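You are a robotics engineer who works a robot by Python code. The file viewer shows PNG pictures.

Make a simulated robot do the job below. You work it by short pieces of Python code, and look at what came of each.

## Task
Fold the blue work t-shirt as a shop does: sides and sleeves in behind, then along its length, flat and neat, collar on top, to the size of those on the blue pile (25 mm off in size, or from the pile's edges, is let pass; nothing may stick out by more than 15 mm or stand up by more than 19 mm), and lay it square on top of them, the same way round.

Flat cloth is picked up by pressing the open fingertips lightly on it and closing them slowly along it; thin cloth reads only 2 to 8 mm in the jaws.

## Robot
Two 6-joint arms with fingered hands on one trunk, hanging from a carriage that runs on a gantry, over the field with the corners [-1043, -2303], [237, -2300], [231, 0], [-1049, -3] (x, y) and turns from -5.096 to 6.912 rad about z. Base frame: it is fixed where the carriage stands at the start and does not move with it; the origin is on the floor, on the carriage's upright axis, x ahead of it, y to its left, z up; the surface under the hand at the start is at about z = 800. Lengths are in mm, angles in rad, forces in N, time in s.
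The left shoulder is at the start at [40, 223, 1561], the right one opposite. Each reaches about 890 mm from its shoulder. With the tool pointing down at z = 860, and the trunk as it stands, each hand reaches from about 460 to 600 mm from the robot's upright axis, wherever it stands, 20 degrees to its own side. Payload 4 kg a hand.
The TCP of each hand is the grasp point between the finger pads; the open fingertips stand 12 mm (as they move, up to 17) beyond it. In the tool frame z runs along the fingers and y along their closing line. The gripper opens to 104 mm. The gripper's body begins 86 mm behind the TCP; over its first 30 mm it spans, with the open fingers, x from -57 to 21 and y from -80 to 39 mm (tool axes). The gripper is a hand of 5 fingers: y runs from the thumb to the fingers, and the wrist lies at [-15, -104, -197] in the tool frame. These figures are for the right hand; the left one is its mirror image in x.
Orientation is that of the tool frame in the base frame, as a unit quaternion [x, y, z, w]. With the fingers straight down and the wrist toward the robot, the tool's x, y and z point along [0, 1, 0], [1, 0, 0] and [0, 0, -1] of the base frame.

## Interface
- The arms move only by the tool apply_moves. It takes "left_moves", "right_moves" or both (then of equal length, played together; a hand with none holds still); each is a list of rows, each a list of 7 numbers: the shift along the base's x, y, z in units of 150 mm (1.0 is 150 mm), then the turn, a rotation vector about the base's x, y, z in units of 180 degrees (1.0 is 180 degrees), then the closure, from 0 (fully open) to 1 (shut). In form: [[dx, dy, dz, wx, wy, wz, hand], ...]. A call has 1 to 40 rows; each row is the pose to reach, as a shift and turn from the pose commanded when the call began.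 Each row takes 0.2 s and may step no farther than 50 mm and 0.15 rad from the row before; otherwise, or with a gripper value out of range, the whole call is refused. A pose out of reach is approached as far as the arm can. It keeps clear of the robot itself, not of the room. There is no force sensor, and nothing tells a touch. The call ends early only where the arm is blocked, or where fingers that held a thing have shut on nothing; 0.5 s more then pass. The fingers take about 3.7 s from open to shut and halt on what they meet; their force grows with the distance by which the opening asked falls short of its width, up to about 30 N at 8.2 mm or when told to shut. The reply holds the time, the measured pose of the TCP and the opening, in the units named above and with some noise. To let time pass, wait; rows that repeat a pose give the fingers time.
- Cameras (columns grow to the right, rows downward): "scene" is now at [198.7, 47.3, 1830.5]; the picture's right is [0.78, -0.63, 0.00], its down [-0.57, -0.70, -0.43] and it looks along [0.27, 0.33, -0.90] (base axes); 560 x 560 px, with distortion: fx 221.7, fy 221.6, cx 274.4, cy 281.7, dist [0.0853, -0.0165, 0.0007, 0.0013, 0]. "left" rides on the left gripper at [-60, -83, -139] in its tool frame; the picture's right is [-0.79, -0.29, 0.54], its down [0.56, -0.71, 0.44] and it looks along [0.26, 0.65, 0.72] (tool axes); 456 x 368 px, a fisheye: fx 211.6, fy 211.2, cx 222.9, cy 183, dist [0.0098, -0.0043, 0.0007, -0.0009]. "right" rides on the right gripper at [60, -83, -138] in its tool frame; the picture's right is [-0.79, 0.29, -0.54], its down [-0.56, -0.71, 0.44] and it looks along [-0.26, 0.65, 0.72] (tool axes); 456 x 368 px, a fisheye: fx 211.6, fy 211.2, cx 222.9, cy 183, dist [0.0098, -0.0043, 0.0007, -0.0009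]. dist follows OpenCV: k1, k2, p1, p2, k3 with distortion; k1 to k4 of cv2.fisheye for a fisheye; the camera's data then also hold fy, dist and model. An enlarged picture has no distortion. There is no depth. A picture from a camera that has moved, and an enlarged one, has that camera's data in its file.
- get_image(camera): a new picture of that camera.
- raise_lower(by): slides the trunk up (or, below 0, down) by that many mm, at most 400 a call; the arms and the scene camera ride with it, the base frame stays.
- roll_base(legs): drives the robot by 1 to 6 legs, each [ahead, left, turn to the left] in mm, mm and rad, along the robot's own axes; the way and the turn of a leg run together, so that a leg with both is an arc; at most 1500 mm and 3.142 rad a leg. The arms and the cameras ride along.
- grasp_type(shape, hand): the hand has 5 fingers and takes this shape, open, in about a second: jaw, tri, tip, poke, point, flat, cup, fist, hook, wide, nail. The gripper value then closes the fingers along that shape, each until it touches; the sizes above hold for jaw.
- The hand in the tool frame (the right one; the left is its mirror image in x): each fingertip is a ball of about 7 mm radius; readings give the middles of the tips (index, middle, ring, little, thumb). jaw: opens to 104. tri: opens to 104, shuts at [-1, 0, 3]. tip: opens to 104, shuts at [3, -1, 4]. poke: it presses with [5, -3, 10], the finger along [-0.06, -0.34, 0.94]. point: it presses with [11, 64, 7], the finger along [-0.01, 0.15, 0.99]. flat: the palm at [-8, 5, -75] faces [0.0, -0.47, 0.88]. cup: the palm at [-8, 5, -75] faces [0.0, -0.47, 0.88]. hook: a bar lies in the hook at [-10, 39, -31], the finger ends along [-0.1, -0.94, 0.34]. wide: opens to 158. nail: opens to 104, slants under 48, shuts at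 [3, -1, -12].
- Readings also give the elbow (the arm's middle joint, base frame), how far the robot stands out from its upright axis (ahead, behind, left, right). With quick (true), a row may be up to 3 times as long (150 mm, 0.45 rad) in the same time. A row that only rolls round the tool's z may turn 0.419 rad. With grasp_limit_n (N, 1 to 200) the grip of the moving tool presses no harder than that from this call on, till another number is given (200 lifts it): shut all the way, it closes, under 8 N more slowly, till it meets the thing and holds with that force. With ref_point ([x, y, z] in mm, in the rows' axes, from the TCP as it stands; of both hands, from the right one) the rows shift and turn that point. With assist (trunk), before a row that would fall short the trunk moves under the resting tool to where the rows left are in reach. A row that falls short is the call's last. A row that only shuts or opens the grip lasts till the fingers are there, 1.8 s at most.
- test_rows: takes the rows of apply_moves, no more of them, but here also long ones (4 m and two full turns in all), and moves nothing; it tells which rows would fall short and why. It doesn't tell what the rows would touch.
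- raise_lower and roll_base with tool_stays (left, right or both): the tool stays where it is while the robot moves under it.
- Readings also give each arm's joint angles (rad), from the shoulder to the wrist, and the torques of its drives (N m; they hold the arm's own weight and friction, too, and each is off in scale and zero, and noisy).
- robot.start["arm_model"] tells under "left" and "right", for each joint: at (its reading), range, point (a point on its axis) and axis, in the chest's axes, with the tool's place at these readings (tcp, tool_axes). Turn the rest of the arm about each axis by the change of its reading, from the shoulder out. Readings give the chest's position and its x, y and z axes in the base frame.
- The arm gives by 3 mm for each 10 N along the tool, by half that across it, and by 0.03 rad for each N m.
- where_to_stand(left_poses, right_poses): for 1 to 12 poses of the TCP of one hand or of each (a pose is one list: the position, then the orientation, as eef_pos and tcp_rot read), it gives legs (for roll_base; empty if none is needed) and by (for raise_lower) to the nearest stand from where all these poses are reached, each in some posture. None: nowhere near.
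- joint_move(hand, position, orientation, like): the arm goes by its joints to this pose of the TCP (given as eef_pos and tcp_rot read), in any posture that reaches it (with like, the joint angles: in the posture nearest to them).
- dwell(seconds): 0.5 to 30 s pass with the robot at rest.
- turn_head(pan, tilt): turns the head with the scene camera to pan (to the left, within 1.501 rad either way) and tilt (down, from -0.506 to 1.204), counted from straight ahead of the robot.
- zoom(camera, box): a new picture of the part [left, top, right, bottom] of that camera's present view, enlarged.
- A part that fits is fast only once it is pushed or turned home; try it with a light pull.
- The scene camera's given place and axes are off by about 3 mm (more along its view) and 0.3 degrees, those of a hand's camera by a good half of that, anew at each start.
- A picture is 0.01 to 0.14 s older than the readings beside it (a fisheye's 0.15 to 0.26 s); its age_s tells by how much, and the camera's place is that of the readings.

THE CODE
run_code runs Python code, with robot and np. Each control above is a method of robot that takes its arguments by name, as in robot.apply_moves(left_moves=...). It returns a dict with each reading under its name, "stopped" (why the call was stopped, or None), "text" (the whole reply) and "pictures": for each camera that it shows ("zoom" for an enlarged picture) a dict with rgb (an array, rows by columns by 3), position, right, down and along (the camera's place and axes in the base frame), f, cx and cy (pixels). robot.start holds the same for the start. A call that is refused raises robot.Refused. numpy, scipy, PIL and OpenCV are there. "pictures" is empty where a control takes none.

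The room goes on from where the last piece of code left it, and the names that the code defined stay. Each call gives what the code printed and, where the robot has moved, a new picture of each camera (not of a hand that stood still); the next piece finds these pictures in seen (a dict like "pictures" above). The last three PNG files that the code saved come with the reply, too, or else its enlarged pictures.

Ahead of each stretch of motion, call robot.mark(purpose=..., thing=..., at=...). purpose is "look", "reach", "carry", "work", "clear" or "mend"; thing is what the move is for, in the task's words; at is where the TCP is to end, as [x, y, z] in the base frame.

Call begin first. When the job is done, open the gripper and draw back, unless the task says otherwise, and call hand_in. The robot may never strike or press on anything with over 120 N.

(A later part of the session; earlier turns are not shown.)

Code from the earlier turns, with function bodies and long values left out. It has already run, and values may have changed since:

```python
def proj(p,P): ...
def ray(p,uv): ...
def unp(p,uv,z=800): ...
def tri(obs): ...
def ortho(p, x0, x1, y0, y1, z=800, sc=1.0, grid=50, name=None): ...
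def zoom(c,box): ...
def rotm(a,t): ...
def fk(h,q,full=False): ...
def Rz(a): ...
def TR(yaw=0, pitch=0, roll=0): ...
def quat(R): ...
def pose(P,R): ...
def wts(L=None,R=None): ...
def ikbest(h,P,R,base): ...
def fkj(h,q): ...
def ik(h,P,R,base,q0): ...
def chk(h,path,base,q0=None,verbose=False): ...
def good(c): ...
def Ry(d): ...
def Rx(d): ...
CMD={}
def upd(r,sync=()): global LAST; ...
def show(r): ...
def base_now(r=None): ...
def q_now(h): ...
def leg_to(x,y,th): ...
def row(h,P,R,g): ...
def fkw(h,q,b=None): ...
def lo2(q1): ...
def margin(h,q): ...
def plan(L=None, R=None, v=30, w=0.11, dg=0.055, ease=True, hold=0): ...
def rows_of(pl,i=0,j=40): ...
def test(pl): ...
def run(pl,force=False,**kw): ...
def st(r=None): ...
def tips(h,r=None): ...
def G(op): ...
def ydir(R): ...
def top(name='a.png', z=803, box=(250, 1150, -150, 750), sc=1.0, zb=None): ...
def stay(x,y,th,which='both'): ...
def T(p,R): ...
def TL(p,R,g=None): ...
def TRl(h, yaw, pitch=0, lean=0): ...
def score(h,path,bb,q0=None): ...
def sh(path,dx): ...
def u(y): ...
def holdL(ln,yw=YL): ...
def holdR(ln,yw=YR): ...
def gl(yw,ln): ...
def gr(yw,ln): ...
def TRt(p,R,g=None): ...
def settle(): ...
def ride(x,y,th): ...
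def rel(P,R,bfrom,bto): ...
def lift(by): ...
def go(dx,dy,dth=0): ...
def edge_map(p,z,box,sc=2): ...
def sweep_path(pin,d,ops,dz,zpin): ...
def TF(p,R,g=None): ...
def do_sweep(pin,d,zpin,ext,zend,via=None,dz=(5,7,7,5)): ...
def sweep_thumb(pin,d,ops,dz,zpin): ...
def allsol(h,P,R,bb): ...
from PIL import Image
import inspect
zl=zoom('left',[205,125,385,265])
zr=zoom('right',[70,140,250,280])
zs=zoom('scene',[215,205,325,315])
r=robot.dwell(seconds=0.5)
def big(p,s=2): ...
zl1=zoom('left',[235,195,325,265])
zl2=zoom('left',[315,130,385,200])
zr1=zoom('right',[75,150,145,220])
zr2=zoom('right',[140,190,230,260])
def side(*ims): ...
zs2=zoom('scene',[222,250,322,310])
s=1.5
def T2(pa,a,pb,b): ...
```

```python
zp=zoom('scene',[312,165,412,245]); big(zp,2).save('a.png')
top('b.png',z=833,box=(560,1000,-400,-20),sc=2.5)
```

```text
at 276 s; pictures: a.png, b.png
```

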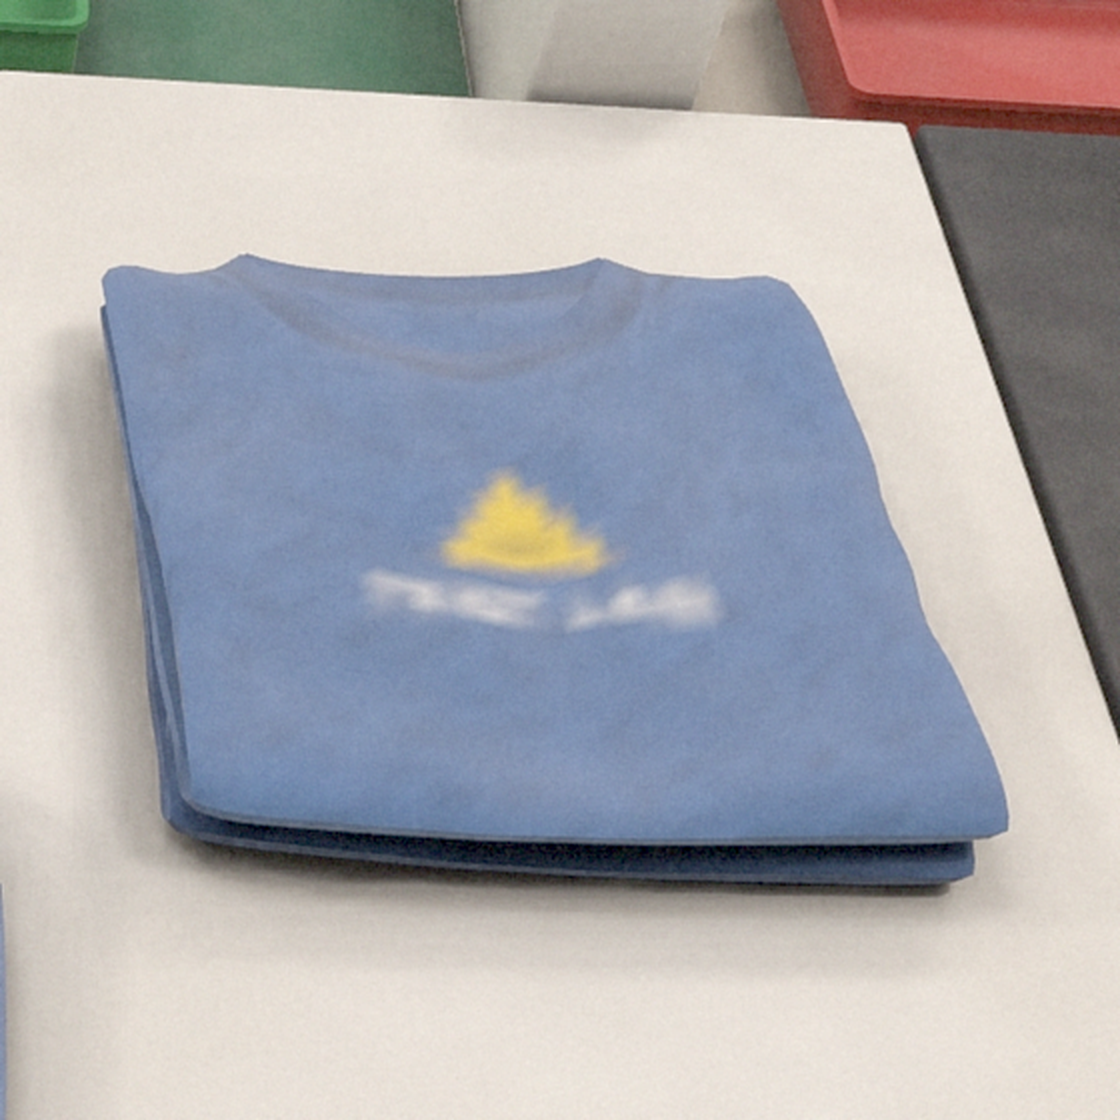

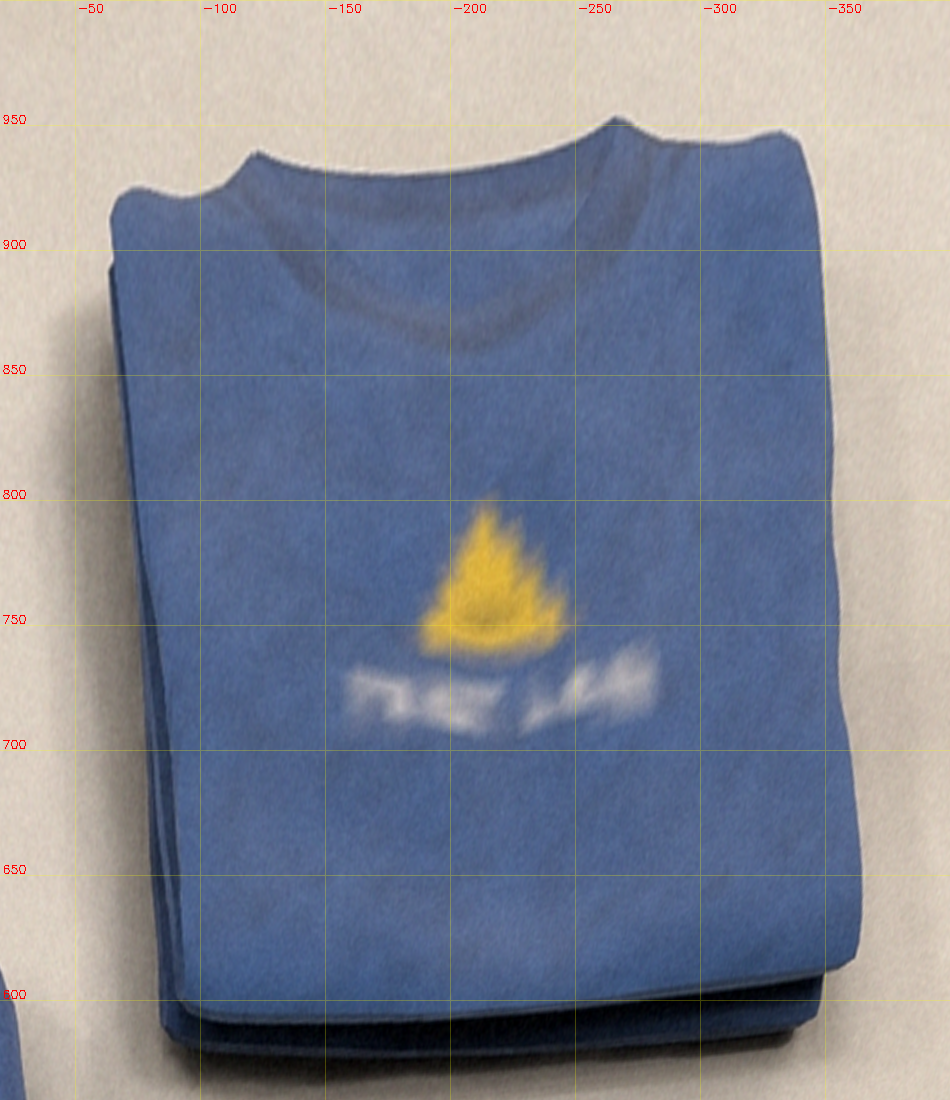

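```python
print(robot.start['arm_model']['right'] if isinstance(robot.start['arm_model'],str) else [ (j['range']) for j in robot.start['arm_model']['right']['joints']] if 'joints' in robot.start['arm_model']['right'] else robot.start['arm_model']['right'])
b0=base_now()
hd=4.5
def RH(h,psi,pitch,beta,head=hd):
    s=-1 if h=='left' else 1
    return Rz(np.radians(head))@Ry(beta)@TR(s*psi,pitch)
PG={'left':np.array([335,206,805.]),'right':np.array([351,-6,805.])}
for psi in (20,30,40):
  for pitch in (70,82):
    for h in ('left','right'):
        path=[(CMD[h]['P'],CMD[h]['R']),(PG[h]+[0,0,-20],RH(h,psi,pitch,0)),(PG[h],RH(h,psi,pitch,0))]
        for k in np.linspace(0.2,1,5): path.append((PG[h]+[60*k,0,320*k],RH(h,psi,pitch,k*pitch)))
        print(psi,pitch,h); print(chk(h,path,b0,q_now(h)))
```

```text
{'at': [0.63792, -0.31416, 0.0, 0.62832, 2.63143, 0.68626, -2.73493], 'range': [[-1.15192, 2.96706], [-0.40143, 2.56563], [0.0, 0.0], [0.03491, 2.51327], [-2.86234, 2.86234], [-2.00713, 2.00713], [-3.00197, 3.00197]], 'point': [[40.0, -152.4, 0.0], [40.0, -223.0, 0.0], [98.5, -191.1, -78.9], [259.2, -116.7, -244.9], [341.6, -86.5, -299.5], [517.3, 23.5, -370.7], [550.4, 23.5, -414.7]], 'axis': [[0.0, -1.0, 0.0], [-0.8033, 0.0, -0.5955], [0.0, 0.0, 0.0], [0.184, -0.9511, -0.2482], [0.9304, 0.25, -0.2681], [-0.3154, 0.9186, -0.238], [0.6015, -0.0005, -0.7989]], 'slides': [False, False, False, False, False, False, False], 'tcp': [621.6, 38.4, -568.0], 'tool_axes': [[0.0006, 1.0, -0.0001], [1.0, -0.0006, -0.0004], [-0.0004, -0.0001, -1.0]]}
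20 70 left
[0.1, 0.01, 813, 0.49, 0.66]
20 70 right
[0.1, -0.05, 794, 0.22, 1.14]
20 82 left
[0.1, -0.02, 813, 0.46, 0.7]
20 82 right
[2.3, -0.06, 802, 0.26, 1.16]
30 70 left
[0.3, 0.14, 813, 0.68, 0.67]
30 70 right
[0.1, 0.1, 799, 0.29, 1.21]
30 82 left
[0.2, 0.11, 813, 0.58, 0.76]
30 82 right
[0.2, 0.07, 801, 0.29, 1.15]
40 70 left
[0.2, 0.27, 813, 0.72, 0.61]
40 70 right
[0.2, 0.24, 806, 0.29, 1.25]
40 82 left
[1.8, 0.13, 813, 0.72, 0.43]
40 82 right
[0.1, 0.21, 806, 0.29, 1.07]
at 276 s; pictures: none, as the robot has not moved
```

```python
psi,pitch=32,82
QH={}
for h in ('left','right'):
    path=[(CMD[h]['P'],CMD[h]['R']),(PG[h]+[0,0,-20],RH(h,psi,pitch,0)),(PG[h],RH(h,psi,pitch,0))]
    for k in np.linspace(0.2,1,5): path.append((PG[h]+[60*k,0,320*k],RH(h,psi,pitch,k*pitch)))
    print(h); print(chk(h,path,b0,q_now(h),verbose=True))
print(ik('left',path[-1][0]+[0,212,0],RH('left',psi,pitch,pitch),b0,q_now('left')))
```

```text
left
left [230. 285. 800.] [ 0.17  0.33  1.6   2.02 -0.72 -1.53] 0.0 elb [-269.  341.  814.] wr [ 45. 409. 785.]
left [335. 206. 785.] [ 0.58  0.07  0.74  2.44 -1.05 -2.28] 0.0 elb [-126.  284.  858.] wr [156. 316. 709.]
left [335. 206. 805.] [ 0.52  0.07  0.9   2.4  -0.96 -2.19] 0.0 elb [-140.  281.  848.] wr [156. 316. 729.]
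left [347. 206. 869.] [ 0.43 -0.02  1.48  1.52 -0.61 -1.19] 0.0 elb [-161.  245.  829.] wr [153. 315. 844.]
left [359. 206. 933.] [ 0.55 -0.13  1.62  0.78 -0.83 -0.43] 0.1 elb [-120.  215.  854.] wr [166. 315. 961.]
left [371. 206. 997.] [ 0.78 -0.16  1.56  0.51 -1.17 -0.05] 0.0 elb [-61. 216. 911.] wr [ 193.  316. 1076.]
left [ 383.  206. 1061.] [ 1.09 -0.16  1.32  0.44 -1.45  0.17] 0.0 elb [ -9. 229. 998.] wr [ 234.  319. 1184.]
left [ 395.  206. 1125.] [ 1.49 -0.14  0.77  0.47 -1.55  0.27] 0.2 elb [  16.  243. 1132.] wr [ 286.  322. 1283.]
[0.2, 0.14, 813, 0.61, 0.74]
right
right [230. -85. 800.] [-0.19  0.35  2.01  1.99 -0.29 -1.57] 0.1 elb [-238. -343.  807.] wr [  64. -234.  785.]
right [351.  -6. 785.] [ 0.3   0.13  1.14  2.66 -0.78 -2.44] 0.1 elb [ -96. -238.  813.] wr [ 191. -143.  709.]
right [351.  -6. 805.] [ 0.28  0.14  1.24  2.63 -0.71 -2.38] 0.0 elb [-102. -241.  810.] wr [ 191. -143.  729.]
right [363.  -6. 869.] [ 0.23 -0.02  1.75  1.2  -0.38 -0.94] 0.0 elb [-127. -191.  802.] wr [ 189. -144.  844.]
right [375.  -6. 933.] [ 0.39 -0.12  1.84  0.45 -0.74 -0.17] 0.2 elb [ -87. -147.  825.] wr [ 201. -144.  961.]
right [387.  -6. 997.] [ 0.64 -0.12  1.81  0.28 -1.18  0.15] 0.0 elb [ -17. -133.  874.] wr [ 229. -143. 1076.]
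right [ 399.   -6. 1061.] [ 0.95 -0.08  1.62  0.28 -1.53  0.36] 0.0 elb [  51. -130.  954.] wr [ 270. -140. 1184.]
right [ 411.   -6. 1125.] [ 1.28 -0.04  1.26  0.36 -1.75  0.49] 0.0 elb [  95. -134. 1059.] wr [ 322. -137. 1283.]
[0.2, 0.1, 802, 0.29, 1.14]
(array([ 1.60400989, -0.13451299,  0.51994511,  0.49358794, -1.42443116,
        0.21587123]), np.float64(0.12080156060351369), array([[-312.84526178,  145.84092999, 1129.8       ],
       [-328.07442701,  214.88122639, 1129.8       ],
       [  13.69756934,  242.98653017, 1171.32462413],
       [ 113.34577875,  251.15600015, 1197.4306411 ],
       [ 302.51356585,  321.712111  , 1282.80413549],
       [ 336.51651413,  298.83083036, 1246.0363982 ]]))
at 276 s; pictures: none, as the robot has not moved
```

```python
ax=np.array([*u(4.5)[:2],0.]); lf=np.array([-ax[1],ax[0],0]); O=np.array([606,-224,0.])
def PP(h,s_,z,half=106.3,off=0): return O+ax*s_+lf*((half if h=='left' else -half)+off)+[0,0,z]
q_h={'left':np.array([1.49,-0.14,0.77,0.47,-1.55,0.27]),'right':np.array([1.28,-0.04,1.26,0.36,-1.75,0.49])}
for bz in (1190,1230,1270):
  for bend in (90,105,120):
    bb=(227,-250,0.08,bz); out=[]
    for h in ('left','right'):
        path=[(PP(h,-10,1200),RH(h,psi,pitch,75)),(PP(h,-10,1130),RH(h,psi,pitch,75)),(PP(h,60,1080),RH(h,psi,pitch,80)),(PP(h,140,1010),RH(h,psi,pitch,(80+bend)/2-5)),(PP(h,220,930),RH(h,psi,pitch,bend-8)),(PP(h,285,865),RH(h,psi,pitch,bend)),(PP(h,345,880),RH(h,psi,pitch,bend-15))]
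        out.append(chk(h,path,bb,q_h[h]))
    print(bz,bend,out)
bb=(227,-250,0.08,1230); bend=105
for h in ('left','right'):
    path=[(PP(h,-10,1200),RH(h,psi,pitch,75)),(PP(h,-10,1130),RH(h,psi,pitch,75)),(PP(h,60,1080),RH(h,psi,pitch,80)),(PP(h,140,1010),RH(h,psi,pitch,(80+bend)/2-5)),(PP(h,220,930),RH(h,psi,pitch,bend-8)),(PP(h,285,865),RH(h,psi,pitch,bend)),(PP(h,345,880),RH(h,psi,pitch,bend-15))]
    chk(h,path,bb,q_h[h],verbose=True)
print(r['text'][880:])
```

```text
1190 90 [[73.5, -0.01, 901, 1.16, 1.2], [70.9, 0.0, 905, 1.16, 1.21]]
1190 105 [[73.5, 0.0, 901, 1.31, 0.94], [70.9, 0.0, 905, 1.31, 0.95]]
1190 120 [[112.5, -0.05, 901, 1.25, 0.25], [70.9, -0.03, 905, 1.25, 0.27]]
1230 90 [[76.3, -0.04, 925, 1.06, 1.12], [74.3, 0.0, 924, 1.07, 1.13]]
1230 105 [[76.3, 0.0, 925, 1.2, 0.84], [74.3, 0.0, 924, 1.21, 0.85]]
1230 120 [[76.3, 0.0, 925, 1.29, 0.49], [74.3, 0.0, 924, 1.3, 0.5]]
1270 90 [[74.5, -0.2, 967, 0.96, 1.01], [73.1, -0.09, 964, 0.97, 1.02]]
1270 105 [[74.5, -0.2, 970, 1.08, 0.69], [73.1, -0.09, 966, 1.09, 0.7]]
1270 120 [[74.5, -0.2, 970, 1.21, 0.54], [73.1, -0.09, 966, 1.22, 0.55]]
left [ 588. -119. 1200.] [ 0.83  0.4   2.51  1.39 -2.01  1.23] 69.2 elb [ 491.  128. 1037.] wr [ 534.   66. 1351.]
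left [ 588. -119. 1130.] [ 0.58  0.25  2.51  1.14 -2.01  0.97] 76.3 elb [449.  77. 967.] wr [ 553.   62. 1271.]
left [ 657. -113. 1080.] [ 0.39 -0.13  2.5   0.53 -2.01  0.54] 33.1 elb [410. -56. 926.] wr [ 543.   35. 1202.]
left [ 737. -107. 1010.] [ 0.51 -0.24  2.09  0.26 -1.97  0.37] 0.0 elb [443. -93. 952.] wr [ 644.   10. 1177.]
left [ 817. -101.  930.] [ 0.62 -0.14  1.59  0.35 -1.74  0.38] 0.0 elb [475. -56. 971.] wr [ 753.   18. 1108.]
left [882. -96. 865.] [ 0.86 -0.1   0.96  0.4  -1.49  0.31] 0.3 elb [ 530.  -35. 1029.] wr [ 842.   26. 1049.]
left [942. -91. 880.] [ 0.93 -0.09  0.84  0.43 -1.2   0.17] 0.0 elb [ 543.  -33. 1048.] wr [ 856.   27. 1050.]
right [ 604. -331. 1200.] [ 0.83  0.43  2.51  1.41 -2.01  1.24] 66.1 elb [ 548. -591. 1042.] wr [ 579. -516. 1354.]
right [ 604. -331. 1130.] [ 0.59  0.29  2.51  1.16 -2.01  0.99] 74.3 elb [ 500. -550.  972.] wr [ 598. -509. 1276.]
right [ 674. -325. 1080.] [ 0.4  -0.06  2.51  0.59 -2.01  0.6 ] 29.7 elb [ 443. -436.  925.] wr [ 585. -489. 1207.]
right [ 754. -319. 1010.] [ 0.5  -0.21  2.1   0.3  -1.97  0.39] 0.0 elb [ 467. -384.  949.] wr [ 681. -449. 1177.]
right [ 834. -313.  930.] [ 0.62 -0.12  1.6   0.37 -1.74  0.38] 0.0 elb [ 504. -410.  969.] wr [ 789. -440. 1108.]
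right [ 898. -308.  865.] [ 0.86 -0.08  0.97  0.41 -1.49  0.31] 0.3 elb [ 561. -419. 1028.] wr [ 879. -433. 1049.]
right [ 958. -303.  880.] [ 0.92 -0.08  0.85  0.44 -1.21  0.16] 0.3 elb [ 573. -420. 1046.] wr [ 892. -432. 1050.]
g: [-317.9, -8.8, 0.217]
stands out: [650.0, 90.0, 400.0, 410.0]
chest position: [-319.1, -11.4, 1129.8]
chest axes: [[0.9765, 0.2155, 0.0], [-0.2155, 0.9765, 0.0], [0.0, 0.0, 1.0]]
head pan, tilt: [-0.099, 0.951]
at 276 s; pictures: none, as the robot has not moved
```

```python
def laypath(h,b0_,bend,rel=45):
    return [(PP(h,-10,1170),RH(h,psi,pitch,b0_)),(PP(h,-10,1130),RH(h,psi,pitch,b0_)),(PP(h,60,1085),RH(h,psi,pitch,b0_+12)),(PP(h,140,1010),RH(h,psi,pitch,(b0_+bend)/2+3)),(PP(h,220,930),RH(h,psi,pitch,bend-8)),(PP(h,285,865),RH(h,psi,pitch,bend)),(PP(h,285+rel,885),RH(h,psi,pitch,bend-15))]
for bx in (130,160,190):
  for bz in (1190,1240):
    for b0_,bend in ((55,95),(70,95),(60,108)):
        bb=(bx,-258,0.08,bz)
        print(bx,bz,b0_,bend,[chk(h,laypath(h,b0_,bend),bb,q_h[h]) for h in ('left','right')])
```

```text
130 1190 55 95 [[18.6, -0.11, 945, 0.93, 0.55], [18.5, -0.11, 941, 0.94, 0.55]]
130 1190 70 95 [[42.4, 0.0, 929, 0.93, 0.55], [38.9, 0.0, 929, 0.94, 0.55]]
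130 1190 60 108 [[39.3, -0.11, 947, 0.83, 0.25], [37.3, -0.05, 939, 0.87, 0.25]]
130 1240 55 95 [[29.3, -0.16, 966, 0.74, 0.25], [28.8, -0.16, 962, 0.74, 0.25]]
130 1240 70 95 [[33.1, -0.14, 974, 0.74, 0.25], [30.2, -0.05, 964, 0.74, 0.25]]
130 1240 60 108 [[93.8, -0.15, 974, 0.81, 0.25], [48.7, -0.15, 971, 0.76, 0.25]]
160 1190 55 95 [[42.4, -0.11, 935, 1.01, 0.65], [43.5, -0.11, 934, 1.02, 0.66]]
160 1190 70 95 [[44.9, 0.0, 930, 1.01, 0.65], [43.5, 0.0, 931, 1.02, 0.66]]
160 1190 60 108 [[43.7, -0.12, 940, 1.14, 0.54], [43.1, -0.12, 938, 1.14, 0.54]]
160 1240 55 95 [[35.2, -0.15, 962, 0.82, 0.33], [35.8, -0.15, 960, 0.79, 0.26]]
160 1240 70 95 [[41.1, 0.0, 954, 0.82, 0.33], [40.1, -0.04, 952, 0.79, 0.26]]
160 1240 60 108 [[35.6, -0.15, 969, 1.04, 0.25], [36.1, -0.15, 967, 1.02, 0.25]]
190 1190 55 95 [[66.6, -0.12, 925, 1.16, 0.97], [67.3, -0.12, 925, 1.16, 0.98]]
190 1190 70 95 [[56.3, 0.0, 918, 1.16, 0.97], [57.2, 0.0, 917, 1.16, 0.98]]
190 1190 60 108 [[64.4, 0.0, 920, 1.21, 0.49], [65.0, -0.0, 922, 1.21, 0.5]]
190 1240 55 95 [[64.3, -0.15, 953, 1.03, 0.85], [64.5, -0.15, 953, 1.03, 0.85]]
190 1240 70 95 [[56.4, 0.0, 951, 1.03, 0.85], [57.3, 0.0, 951, 1.03, 0.85]]
190 1240 60 108 [[64.1, -0.16, 965, 0.91, 0.25], [68.6, -0.16, 966, 0.99, 0.25]]
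at 276 s; pictures: none, as the robot has not moved
```

```python
for bx,th in ((-250,0.18),(-220,0.18),(-190,0.2)):
  for bz in (1130,):
    bb=(bx,-5,th,bz); out=[]
    for h in ('left','right'):
        path=[(PG[h]+[-40,0,-20],RH(h,psi,pitch,0)),(PG[h]+[15,0,-20],RH(h,psi,pitch,0)),(PG[h],RH(h,psi,pitch,0))]
        for k in np.linspace(0.2,1,5): path.append((PG[h]+[50*k,0,215*k],RH(h,psi,pitch,k*65)))
        out.append(chk(h,path,bb,q_now(h),verbose=(bx==-220)))
    print(bx,th,out)
for bx in (0,30,60):
    bb=(bx,-268,0.08,1240)
    print(bx,[chk(h,laypath(h,65,100)[:4],bb,q_h[h]) for h in ('left','right')])
bb=(227,-252,0.08,1240)
print([chk(h,laypath(h,65,105)[3:],bb,q_h[h]) for h in ('left','right')])
```

```text
-250 0.18 [[0.3, 0.11, 796, 0.57, 1.18], [0.1, -0.06, 786, 0.4, 1.37]]
left [295. 206. 785.] [ 0.03  0.19  1.51  2.51 -0.84 -2.15] 0.0 elb [-192.  294.  793.] wr [116. 316. 709.]
left [350. 206. 785.] [ 0.2   0.15  1.31  2.46 -0.87 -2.15] 0.2 elb [-135.  288.  802.] wr [171. 316. 709.]
left [335. 206. 805.] [ 0.13  0.16  1.46  2.44 -0.8  -2.08] 0.0 elb [-156.  290.  798.] wr [156. 316. 729.]
left [345. 206. 848.] [ 0.09  0.09  1.83  1.69 -0.55 -1.27] 0.1 elb [-165.  264.  792.] wr [153. 315. 812.]
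left [355. 206. 891.] [ 0.17 -0.04  1.99  0.96 -0.73 -0.55] 0.0 elb [-131.  223.  796.] wr [160. 315. 897.]
left [365. 206. 934.] [ 0.33 -0.11  2.03  0.63 -1.05 -0.18] 0.0 elb [-77. 210. 816.] wr [176. 315. 982.]
left [375. 206. 977.] [ 0.54 -0.14  1.99  0.48 -1.38  0.06] 0.0 elb [-14. 212. 853.] wr [ 201.  317. 1064.]
left [ 385.  206. 1020.] [ 0.77 -0.14  1.86  0.43 -1.65  0.24] 0.0 elb [ 43. 222. 906.] wr [ 235.  318. 1142.]
right [311.  -6. 785.] [-0.11  0.08  1.65  2.58 -0.69 -2.39] 0.0 elb [-141. -246.  786.] wr [ 151. -143.  709.]
right [366.  -6. 785.] [ 0.05  0.1   1.48  2.59 -0.71 -2.38] 0.1 elb [ -87. -241.  790.] wr [ 206. -143.  709.]
right [351.  -6. 805.] [-0.    0.09  1.62  2.54 -0.64 -2.31] 0.0 elb [-107. -244.  787.] wr [ 191. -143.  729.]
right [361.  -6. 848.] [-0.04 -0.08  1.99  1.42 -0.42 -1.22] 0.1 elb [-130. -189.  786.] wr [ 188. -144.  812.]
right [371.  -6. 891.] [ 0.05 -0.25  2.1   0.65 -0.67 -0.52] 0.1 elb [-109. -126.  798.] wr [ 195. -144.  897.]
right [381.  -6. 934.] [ 0.23 -0.31  2.14  0.31 -1.02 -0.17] 0.0 elb [-57. -96. 818.] wr [ 211. -144.  982.]
right [391.  -6. 977.] [ 0.46 -0.3   2.11  0.17 -1.37  0.08] 0.0 elb [ 11. -87. 848.] wr [ 237. -142. 1064.]
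right [ 401.   -6. 1020.] [ 0.7  -0.25  2.    0.16 -1.68  0.29] 0.0 elb [ 78. -92. 894.] wr [ 270. -141. 1142.]
-220 0.18 [[0.2, 0.09, 791, 0.55, 1.31], [0.1, -0.12, 785, 0.42, 1.48]]
-190 0.2 [[0.2, 0.06, 788, 0.57, 1.42], [0.1, -0.16, 786, 0.41, 1.58]]
0 [[0.0, 0.1, 1001, 1.35, 0.96], [0.3, 0.13, 999, 1.36, 0.97]]
30 [[0.1, 0.06, 992, 1.46, 1.19], [0.2, 0.07, 991, 1.46, 1.19]]
60 [[0.1, 0.01, 986, 1.55, 1.37], [0.0, 0.01, 986, 1.55, 1.37]]
[[0.1, 0.02, 958, 1.25, 0.93], [0.1, 0.04, 956, 1.26, 0.93]]
at 276 s; pictures: none, as the robot has not moved
```

```python
RL0=RH('left',32,82,0); RR0=RH('right',32,82,0)
robot.mark(purpose='reach',thing='folded blue t-shirt, collar end',at=[361,201,788])
pl=plan(L=[(np.array([292,240,786.]),RL0,G(100)),(np.array([361,201,788.]),RL0,G(100))],
        R=[(np.array([292,-50,798.]),RR0,G(100)),(np.array([357,-3,800.]),RR0,G(100))],v=16,w=0.07)
print(test(pl))
run(pl); st(); print(tips('left')); print(tips('right'))
zs=zoom('scene',[205,205,335,335]); big(zs,1.6).save('a.png')
```

```text
['left hand would fall short: row 12 (row 12: the arm is stretched; short by 3.0 mm and 0.0 rad; the last pose is in reach with the trunk moved by -100.0 mm; with assist the robot looks for a place from which the rows are in reach)']
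NOT RUN ['left hand would fall short: row 12 (row 12: the arm is stretched; short by 3.0 mm and 0.0 rad; the last pose is in reach with the trunk moved by -100.0 mm; with assist the robot looks for a place from which the rows are in reach)']
Traceback (most recent call last):
  File "code127", line 6, in <module>
    run(pl); st(); print(tips('left')); print(tips('right'))
    ~~~^^^^
  File "code19", line 37, in run
    print('NOT RUN',t);raise RuntimeError('short')
                       ^^^^^^^^^^^^^^^^^^^^^^^^^^^
RuntimeError: short
at 276 s; pictures: scene
```

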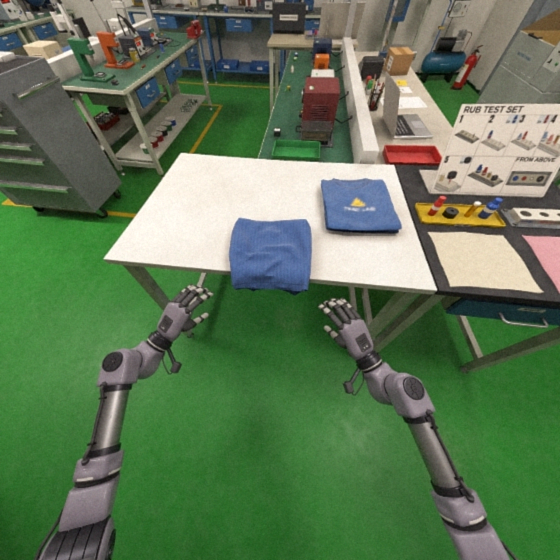

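```python
import dis
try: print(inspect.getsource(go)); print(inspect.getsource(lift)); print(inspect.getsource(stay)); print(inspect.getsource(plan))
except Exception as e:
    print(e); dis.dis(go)
```

```text
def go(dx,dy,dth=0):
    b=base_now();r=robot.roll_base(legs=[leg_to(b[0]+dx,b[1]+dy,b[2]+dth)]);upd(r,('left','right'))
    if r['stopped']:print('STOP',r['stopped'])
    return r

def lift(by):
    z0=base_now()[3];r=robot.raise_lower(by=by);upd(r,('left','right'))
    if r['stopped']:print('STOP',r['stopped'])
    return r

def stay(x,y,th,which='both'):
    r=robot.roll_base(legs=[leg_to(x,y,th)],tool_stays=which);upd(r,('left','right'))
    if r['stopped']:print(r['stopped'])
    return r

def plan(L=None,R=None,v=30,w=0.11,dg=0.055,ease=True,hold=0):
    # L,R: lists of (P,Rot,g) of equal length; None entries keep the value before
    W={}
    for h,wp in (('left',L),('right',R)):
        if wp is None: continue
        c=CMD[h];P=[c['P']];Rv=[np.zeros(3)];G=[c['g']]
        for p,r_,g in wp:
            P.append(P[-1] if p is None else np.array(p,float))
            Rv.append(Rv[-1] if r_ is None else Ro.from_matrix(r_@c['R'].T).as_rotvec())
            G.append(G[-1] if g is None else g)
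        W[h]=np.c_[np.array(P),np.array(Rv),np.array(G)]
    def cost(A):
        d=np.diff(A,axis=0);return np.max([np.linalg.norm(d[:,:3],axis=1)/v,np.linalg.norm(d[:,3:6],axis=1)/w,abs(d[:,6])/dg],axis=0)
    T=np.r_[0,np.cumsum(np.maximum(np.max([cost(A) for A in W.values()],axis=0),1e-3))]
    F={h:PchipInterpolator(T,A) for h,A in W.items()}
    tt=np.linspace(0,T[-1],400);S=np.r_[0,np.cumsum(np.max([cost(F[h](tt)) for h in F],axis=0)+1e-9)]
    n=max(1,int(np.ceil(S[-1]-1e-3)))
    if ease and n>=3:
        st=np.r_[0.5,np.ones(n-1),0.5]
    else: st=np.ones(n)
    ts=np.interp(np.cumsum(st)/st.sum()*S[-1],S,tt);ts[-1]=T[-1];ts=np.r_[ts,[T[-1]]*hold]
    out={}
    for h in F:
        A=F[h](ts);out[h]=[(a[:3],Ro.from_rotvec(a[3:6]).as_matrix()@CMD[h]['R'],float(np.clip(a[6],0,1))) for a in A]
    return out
at 276 s; pictures: none, as the robot has not moved
```

```python
robot.mark(purpose='reach',thing='folded blue t-shirt, collar end',at=[361,201,788])
go(52,3,-0.012); st()
pl=plan(L=[(np.array([300,250,786.]),RL0,G(100)),(np.array([361,201,788.]),RL0,G(100))],
        R=[(np.array([300,-58,798.]),RR0,G(100)),(np.array([357,-3,800.]),RR0,G(100))],v=14,w=0.07)
run(pl); st(); print(tips('left')); print(tips('right'))
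zs=zoom('scene',[205,215,335,345]); big(zs,1.6).save('a.png')
```

```text
left pos [287.5, 281.7, 800.4] err [0. 0. 0.] open 78.2 q [0.169, 0.325, 0.0, 1.6, 2.016, -0.714, -1.531] tq [14.71, 3.46, 0.04, 10.87, 0.93, -0.16, 0.07]
right pos [283.3, -88.1, 800.2] err [0. 0. 0.] open 79.8 q [-0.192, 0.356, 0.0, 2.0, 2.03, -0.291, -1.606] tq [4.97, 4.57, -0.16, 6.18, 0.38, -0.17, 0.21]
base [-2.6530e+02 -8.2000e+00  2.0500e-01  1.1298e+03] t 276.9
left pos [359.0, 200.5, 787.8] err [-2.  -0.5 -0.2] open 95.9 q [0.407, 0.08, 0.0, 1.033, 2.416, -0.941, -2.19] tq [18.92, 0.25, 0.02, 11.68, 1.52, -0.59, 0.06]
right pos [355.0, -2.5, 799.6] err [-2.   0.5 -0.4] open 98.4 q [0.138, 0.119, 0.0, 1.424, 2.592, -0.672, -2.361] tq [9.6, 1.84, -0.3, 6.46, 1.38, -0.84, 0.21]
base [-2.6660e+02 -8.2000e+00  2.0500e-01  1.1298e+03] t 279.8
[[365.06203812 184.88221972 842.00587268]
 [374.39292486 203.37002206 843.97455685]
 [381.6082356  223.95913429 844.43035142]
 [376.33733394 252.91765585 843.59871152]
 [353.42690507 203.13030741 731.09883515]]
[[357.17347076  13.17246896 854.83205357]
 [370.77495517  -3.25119059 855.28264094]
 [380.06178827 -22.14652174 856.5361129 ]
 [380.046344   -52.50104671 855.90955496]
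 [350.00524698  -6.17845538 743.41191044]]
at 280 s; pictures: scene, right, left, a.png
```

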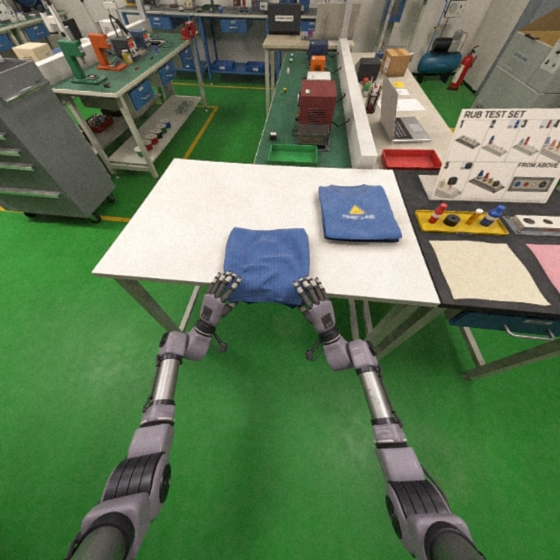

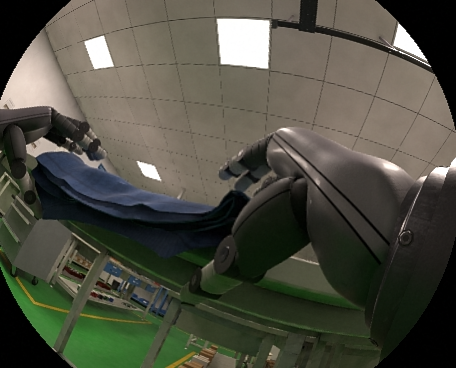

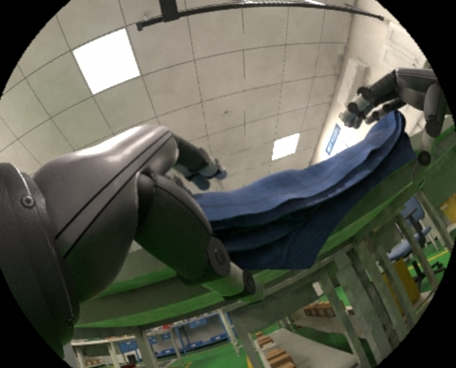

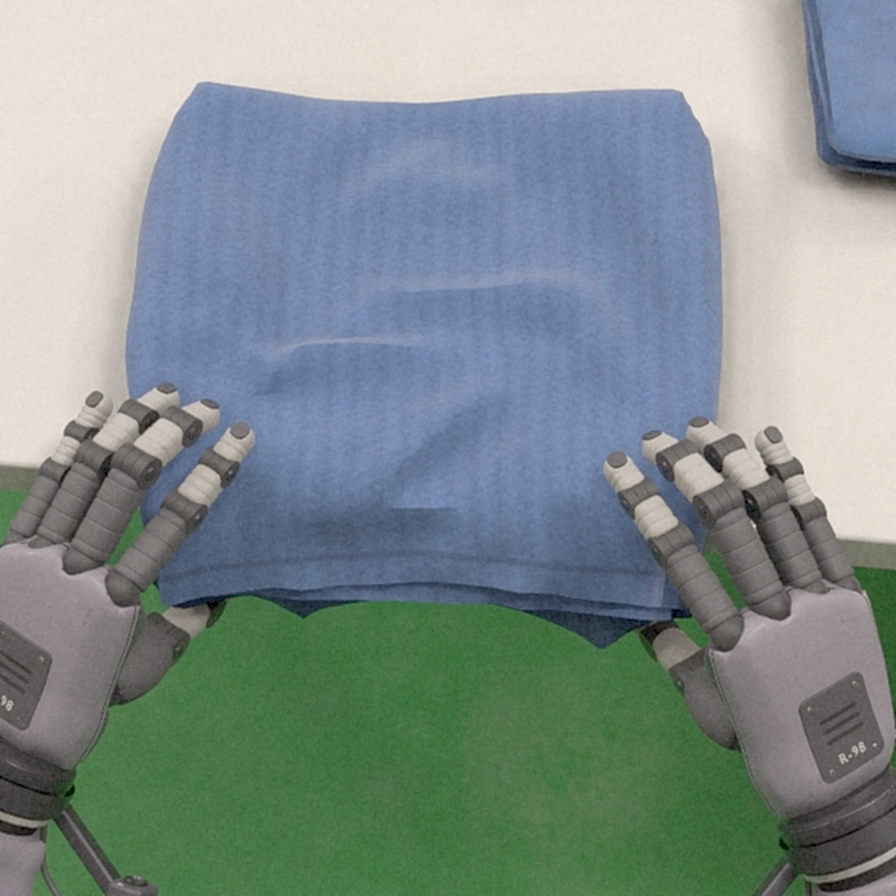

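```python
robot.mark(purpose='reach',thing='folded blue t-shirt, collar end',at=[334,206,808])
pl=plan(L=[(np.array([356,202,797.]),None,G(72)),(np.array([341,205,806.]),None,G(47)),(np.array([334,206,808.]),None,G(34))],
        R=[(np.array([356,-4,804.]),None,G(72)),(np.array([353,-6,808.]),None,G(47)),(np.array([351,-7,809.]),None,G(34))],v=12,dg=0.05,ease=False)
run(pl); st(); print(tips('left')); print(tips('right'))
zs=zoom('scene',[205,215,335,345]); big(zs,1.6).save('a.png')
zl1=zoom('left',[340,70,456,186]); zr1=zoom('right',[0,100,116,216]); side(big(zr1,1.5),big(zl1,1.5)).save('b.png')
```

```text
left pos [332.5, 205.7, 807.1] err [-1.5 -0.3 -0.9] open 34.7 q [0.29, 0.106, 0.0, 1.278, 2.374, -0.846, -2.079] tq [16.73, 0.1, 0.12, 11.85, 1.63, -0.57, -0.07]
right pos [349.8, -6.7, 807.8] err [-1.2  0.3 -1.2] open 29.2 q [0.113, 0.129, 0.0, 1.484, 2.58, -0.641, -2.334] tq [8.7, 0.99, 0.14, 6.67, 1.31, -0.98, 0.16]
base [-2.6640e+02 -8.2000e+00  2.0500e-01  1.1297e+03] t 282.9
[[335.2884641  196.63612907 827.9765589 ]
 [342.71394581 212.50247389 829.15610255]
 [347.76615328 228.80925195 828.34728308]
 [346.97853754 252.10821725 831.57650552]
 [331.12825452 206.92125612 784.31915612]]
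[[348.76987778   2.37415927 823.66469293]
 [358.93531466 -11.86204357 825.93282472]
 [368.90239445 -28.12306792 827.80001718]
 [371.15858115 -50.15336913 830.1442548 ]
 [347.71533719  -7.44900854 797.99830794]]
at 284 s; pictures: scene, right, left, a.png, b.png
```

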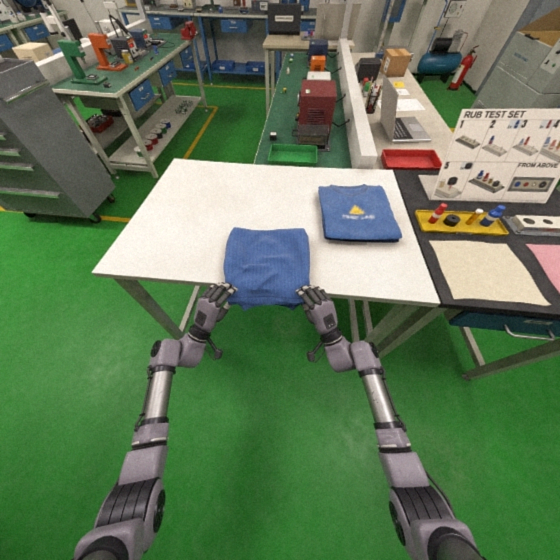

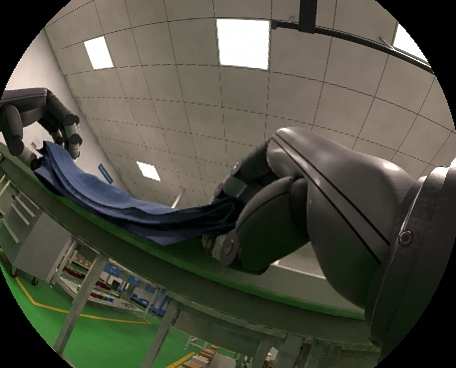

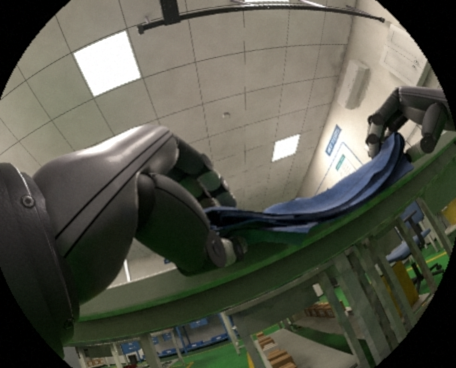

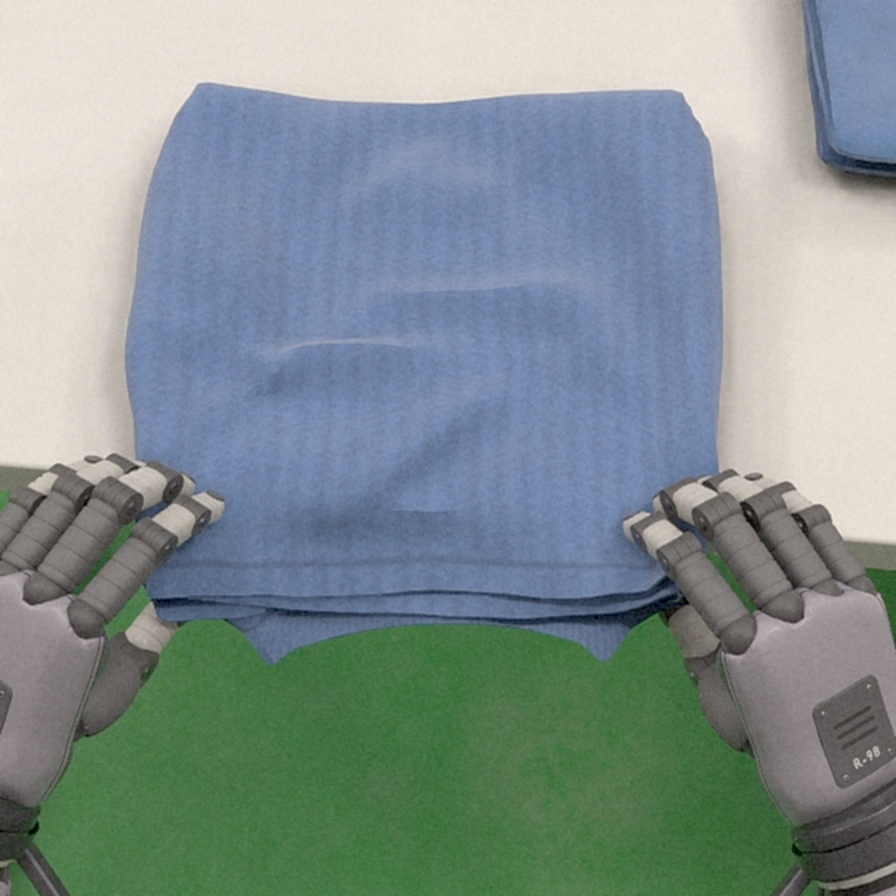

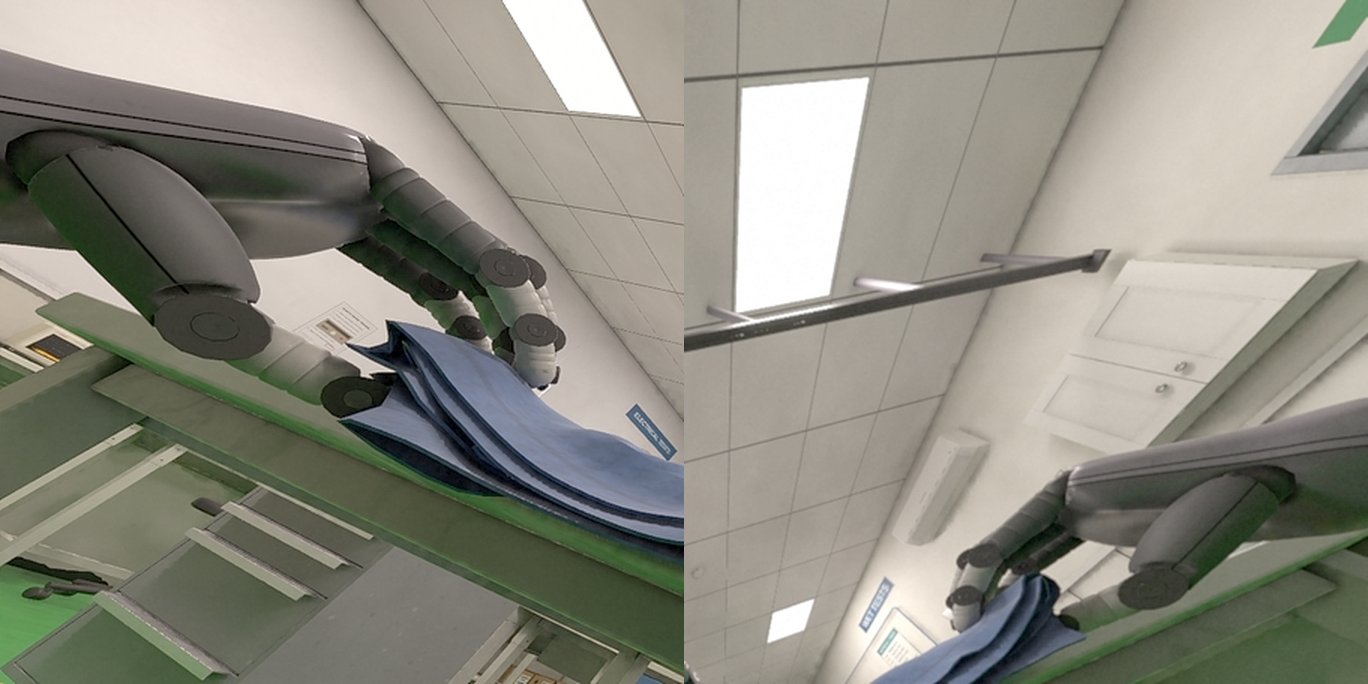

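```python
robot.mark(purpose='reach',thing='folded blue t-shirt, collar end',at=[338,206,808])
pl=plan(L=[(np.array([338,206,808.]),None,1.0)],R=[(np.array([353,-6,808.]),None,1.0)],v=12,dg=0.05,ease=False,hold=2)
run(pl); st(); print(tips('left')); print(tips('right'))
zs=zoom('scene',[205,215,335,345]); big(zs,1.6).save('a.png')
zl1=zoom('left',[350,85,440,175]); zr1=zoom('right',[10,110,100,200]); side(big(zr1,1.5),big(zl1,1.5)).save('b.png')
```

```text
left pos [336.4, 205.8, 807.6] err [-1.6 -0.2 -0.4] open 9.2 q [0.302, 0.103, 0.0, 1.26, 2.374, -0.852, -2.084] tq [17.29, 0.34, 0.26, 11.33, 1.42, -0.52, -0.01]
right pos [351.2, -6.5, 807.6] err [-1.8 -0.5 -0.4] open 7.6 q [0.119, 0.129, 0.0, 1.475, 2.583, -0.646, -2.339] tq [8.12, 1.06, 0.04, 6.06, 1.06, -0.72, 0.2]
base [-2.6630e+02 -8.3000e+00  2.0500e-01  1.1298e+03] t 287.0
[[338.58669418 197.49098267 820.53478255]
 [346.84348863 211.23063764 819.74914483]
 [350.71062635 228.48071983 817.11477385]
 [347.58003897 250.15792945 818.27149586]
 [334.43792925 204.55402605 803.62912764]]
[[352.31561331   2.93572617 821.67915049]
 [361.76862665 -11.7456669  818.72326883]
 [370.17150758 -25.33366696 816.59304669]
 [369.18193154 -48.81763829 817.19622989]
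 [349.64490663  -5.69427337 803.65887209]]
at 287 s; pictures: scene, right, left, a.png, b.png
```

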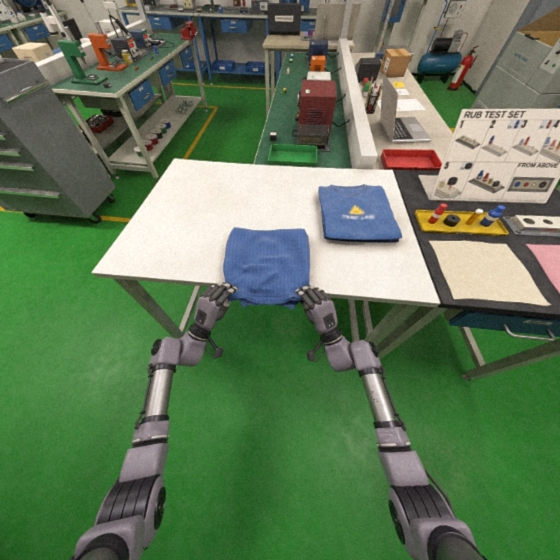

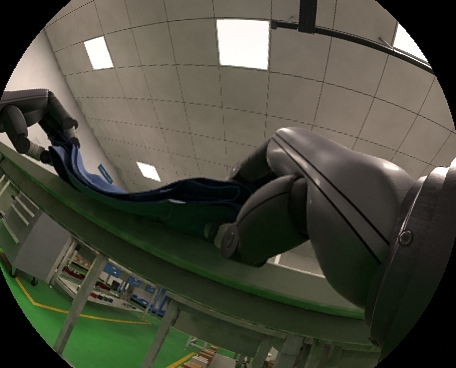

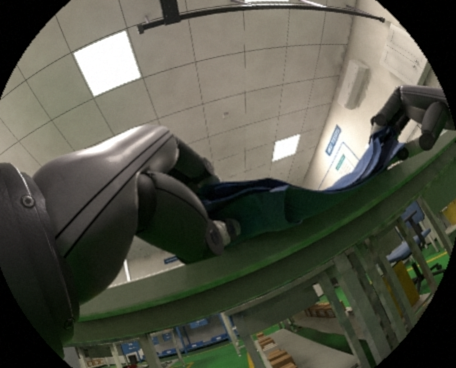

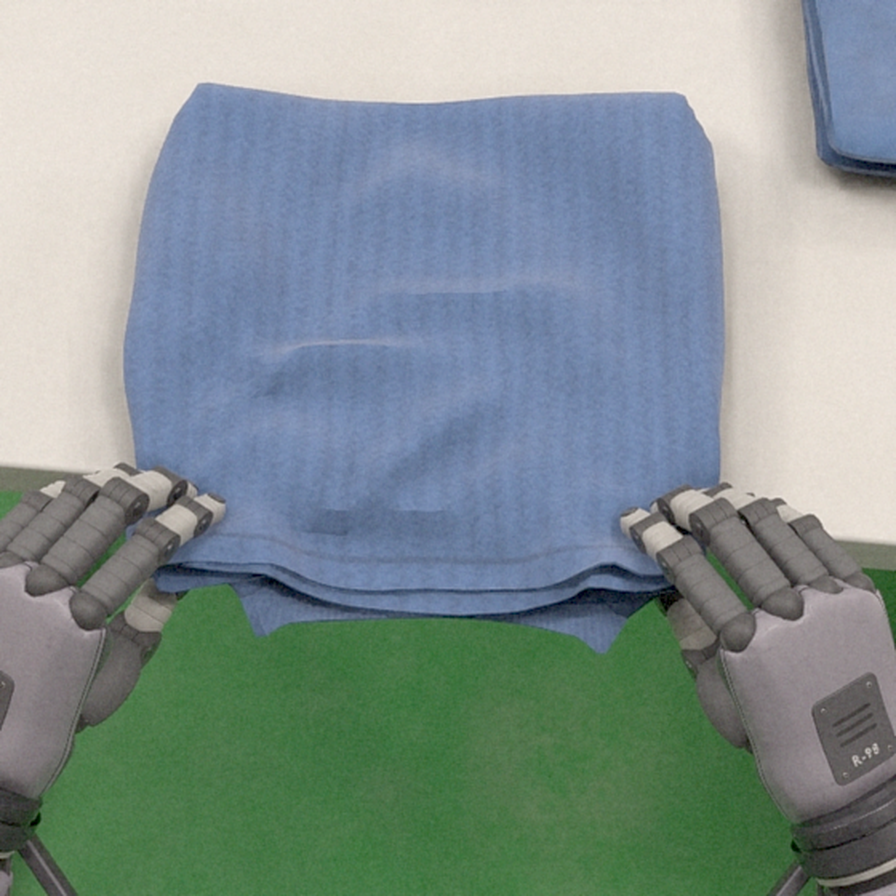

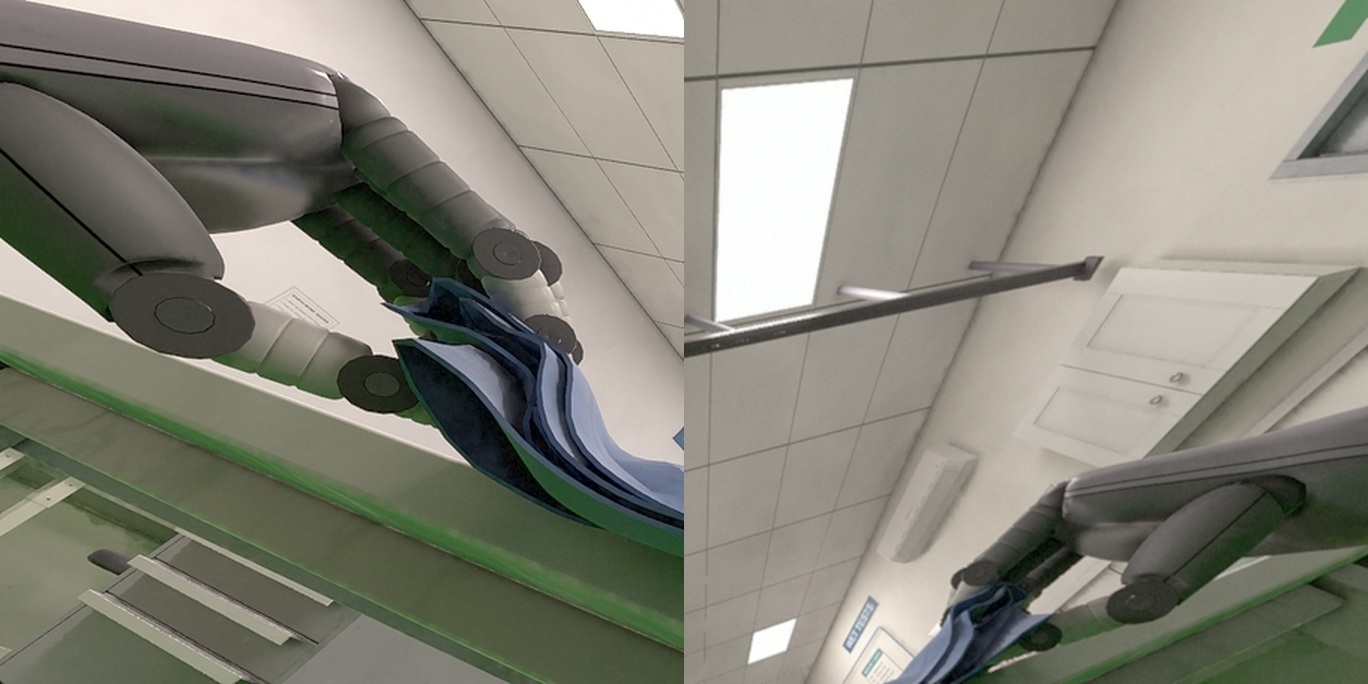

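```python
b=base_now(); hdb=np.degrees(b[2])
def pair(mid,head,half=106.5):
    l_=np.array([-np.sin(np.radians(head)),np.cos(np.radians(head)),0]); mid=np.array(mid,float)
    return mid+l_*half, mid-l_*half
way=[((375,104,1020),6,25),((385,112,1100),8.5,48),((368,120,1160),11,63),((353,120,1190),hdb,68)]
Lw=[(pair(m,hh)[0],RH('left',32,82,be,hh),None) for m,hh,be in way]; Rw=[(pair(m,hh)[1],RH('right',32,82,be,hh),None) for m,hh,be in way]
bb=(b[0],b[1],b[2],1280)
for h,W_ in (('left',Lw),('right',Rw)):
    print(chk(h,[(CMD[h]['P']+[0,0,150],CMD[h]['R'])]+[(p,R_) for p,R_,g in W_],bb,q_now(h),verbose=True))
```

```text
left [338. 206. 958.] [ 0.31  0.1   1.25  2.38 -0.86 -2.09] 0.0 elb [-149.  280.  963.] wr [159. 316. 882.]
left [ 364.  210. 1020.] [ 0.31 -0.07  1.73  1.07 -0.66 -0.73] 0.1 elb [-137.  223.  962.] wr [ 166.  314. 1023.]
left [ 369.  217. 1100.] [ 0.54 -0.17  1.82  0.45 -1.15 -0.04] 0.0 elb [ -64.  204. 1005.] wr [ 182.  315. 1176.]
left [ 348.  225. 1160.] [ 0.74 -0.17  1.84  0.33 -1.56  0.23] 0.0 elb [ -15.  212. 1050.] wr [ 182.  318. 1277.]
left [ 331.  224. 1190.] [ 0.82 -0.17  1.86  0.32 -1.72  0.32] 0.0 elb [   3.  216. 1072.] wr [ 175.  318. 1319.]
[0.1, 0.1, 962, 0.66, 1.25]
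right [353.  -6. 958.] [ 0.12  0.13  1.47  2.59 -0.64 -2.34] 0.0 elb [-103. -246.  945.] wr [ 193. -143.  882.]
right [ 386.   -2. 1020.] [ 0.19 -0.11  1.87  0.8  -0.54 -0.56] 0.0 elb [ -98. -163.  950.] wr [ 214. -145. 1023.]
right [ 401.    7. 1100.] [ 0.49 -0.16  1.9   0.35 -1.14  0.04] 0.0 elb [ -11. -128.  994.] wr [ 251. -141. 1176.]
right [ 388.   15. 1160.] [ 0.73 -0.16  1.86  0.31 -1.56  0.24] 0.0 elb [  50. -113. 1047.] wr [ 270. -134. 1277.]
right [ 375.   16. 1190.] [ 0.82 -0.17  1.86  0.32 -1.72  0.32] 0.0 elb [  70. -107. 1071.] wr [ 269. -133. 1319.]
[0.0, 0.08, 944, 0.54, 1.47]
at 287 s; pictures: none, as the robot has not moved
```

```python
robot.mark(purpose='carry',thing='folded blue t-shirt',at=[331,224,1190])
lift(150); st()
pl=plan(L=Lw,R=Rw,v=15,w=0.06,hold=1)
print(len(pl['left']))
run(pl); st()
zs=zoom('scene',[180,130,360,350]); big(zs,1.6).save('a.png')
```

```text
left pos [336.3, 205.5, 956.3] err [0. 0. 0.] open 8.5 q [0.304, 0.103, 0.0, 1.257, 2.375, -0.853, -2.084] tq [17.37, 0.13, 0.25, 12.02, 1.52, -0.53, 0.07]
right pos [351.1, -5.9, 956.5] err [0. 0. 0.] open 6.2 q [0.119, 0.127, 0.0, 1.475, 2.58, -0.644, -2.337] tq [8.87, 2.17, 0.16, 6.68, 1.46, -0.84, 0.27]
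base [-2.6670e+02 -8.3000e+00  2.0500e-01  1.2793e+03] t 289.3
23
left pos [331.1, 224.8, 1190.9] err [-0.2  0.5  0.9] open 3.2 q [0.826, -0.168, 0.0, 1.861, 0.323, -1.723, 0.318] tq [22.49, -1.5, 0.21, 7.83, -0.01, 1.15, -0.08]
right pos [374.7, 15.5, 1190.5] err [ 0.  -0.2  0.5] open 3.5 q [0.827, -0.173, 0.0, 1.859, 0.304, -1.728, 0.321] tq [14.56, -1.58, -0.22, 4.95, 0.05, 1.16, 0.12]
base [-2.6660e+02 -8.1000e+00  2.0500e-01  1.2793e+03] t 294.3
at 294 s; pictures: scene, right, left, a.png
```

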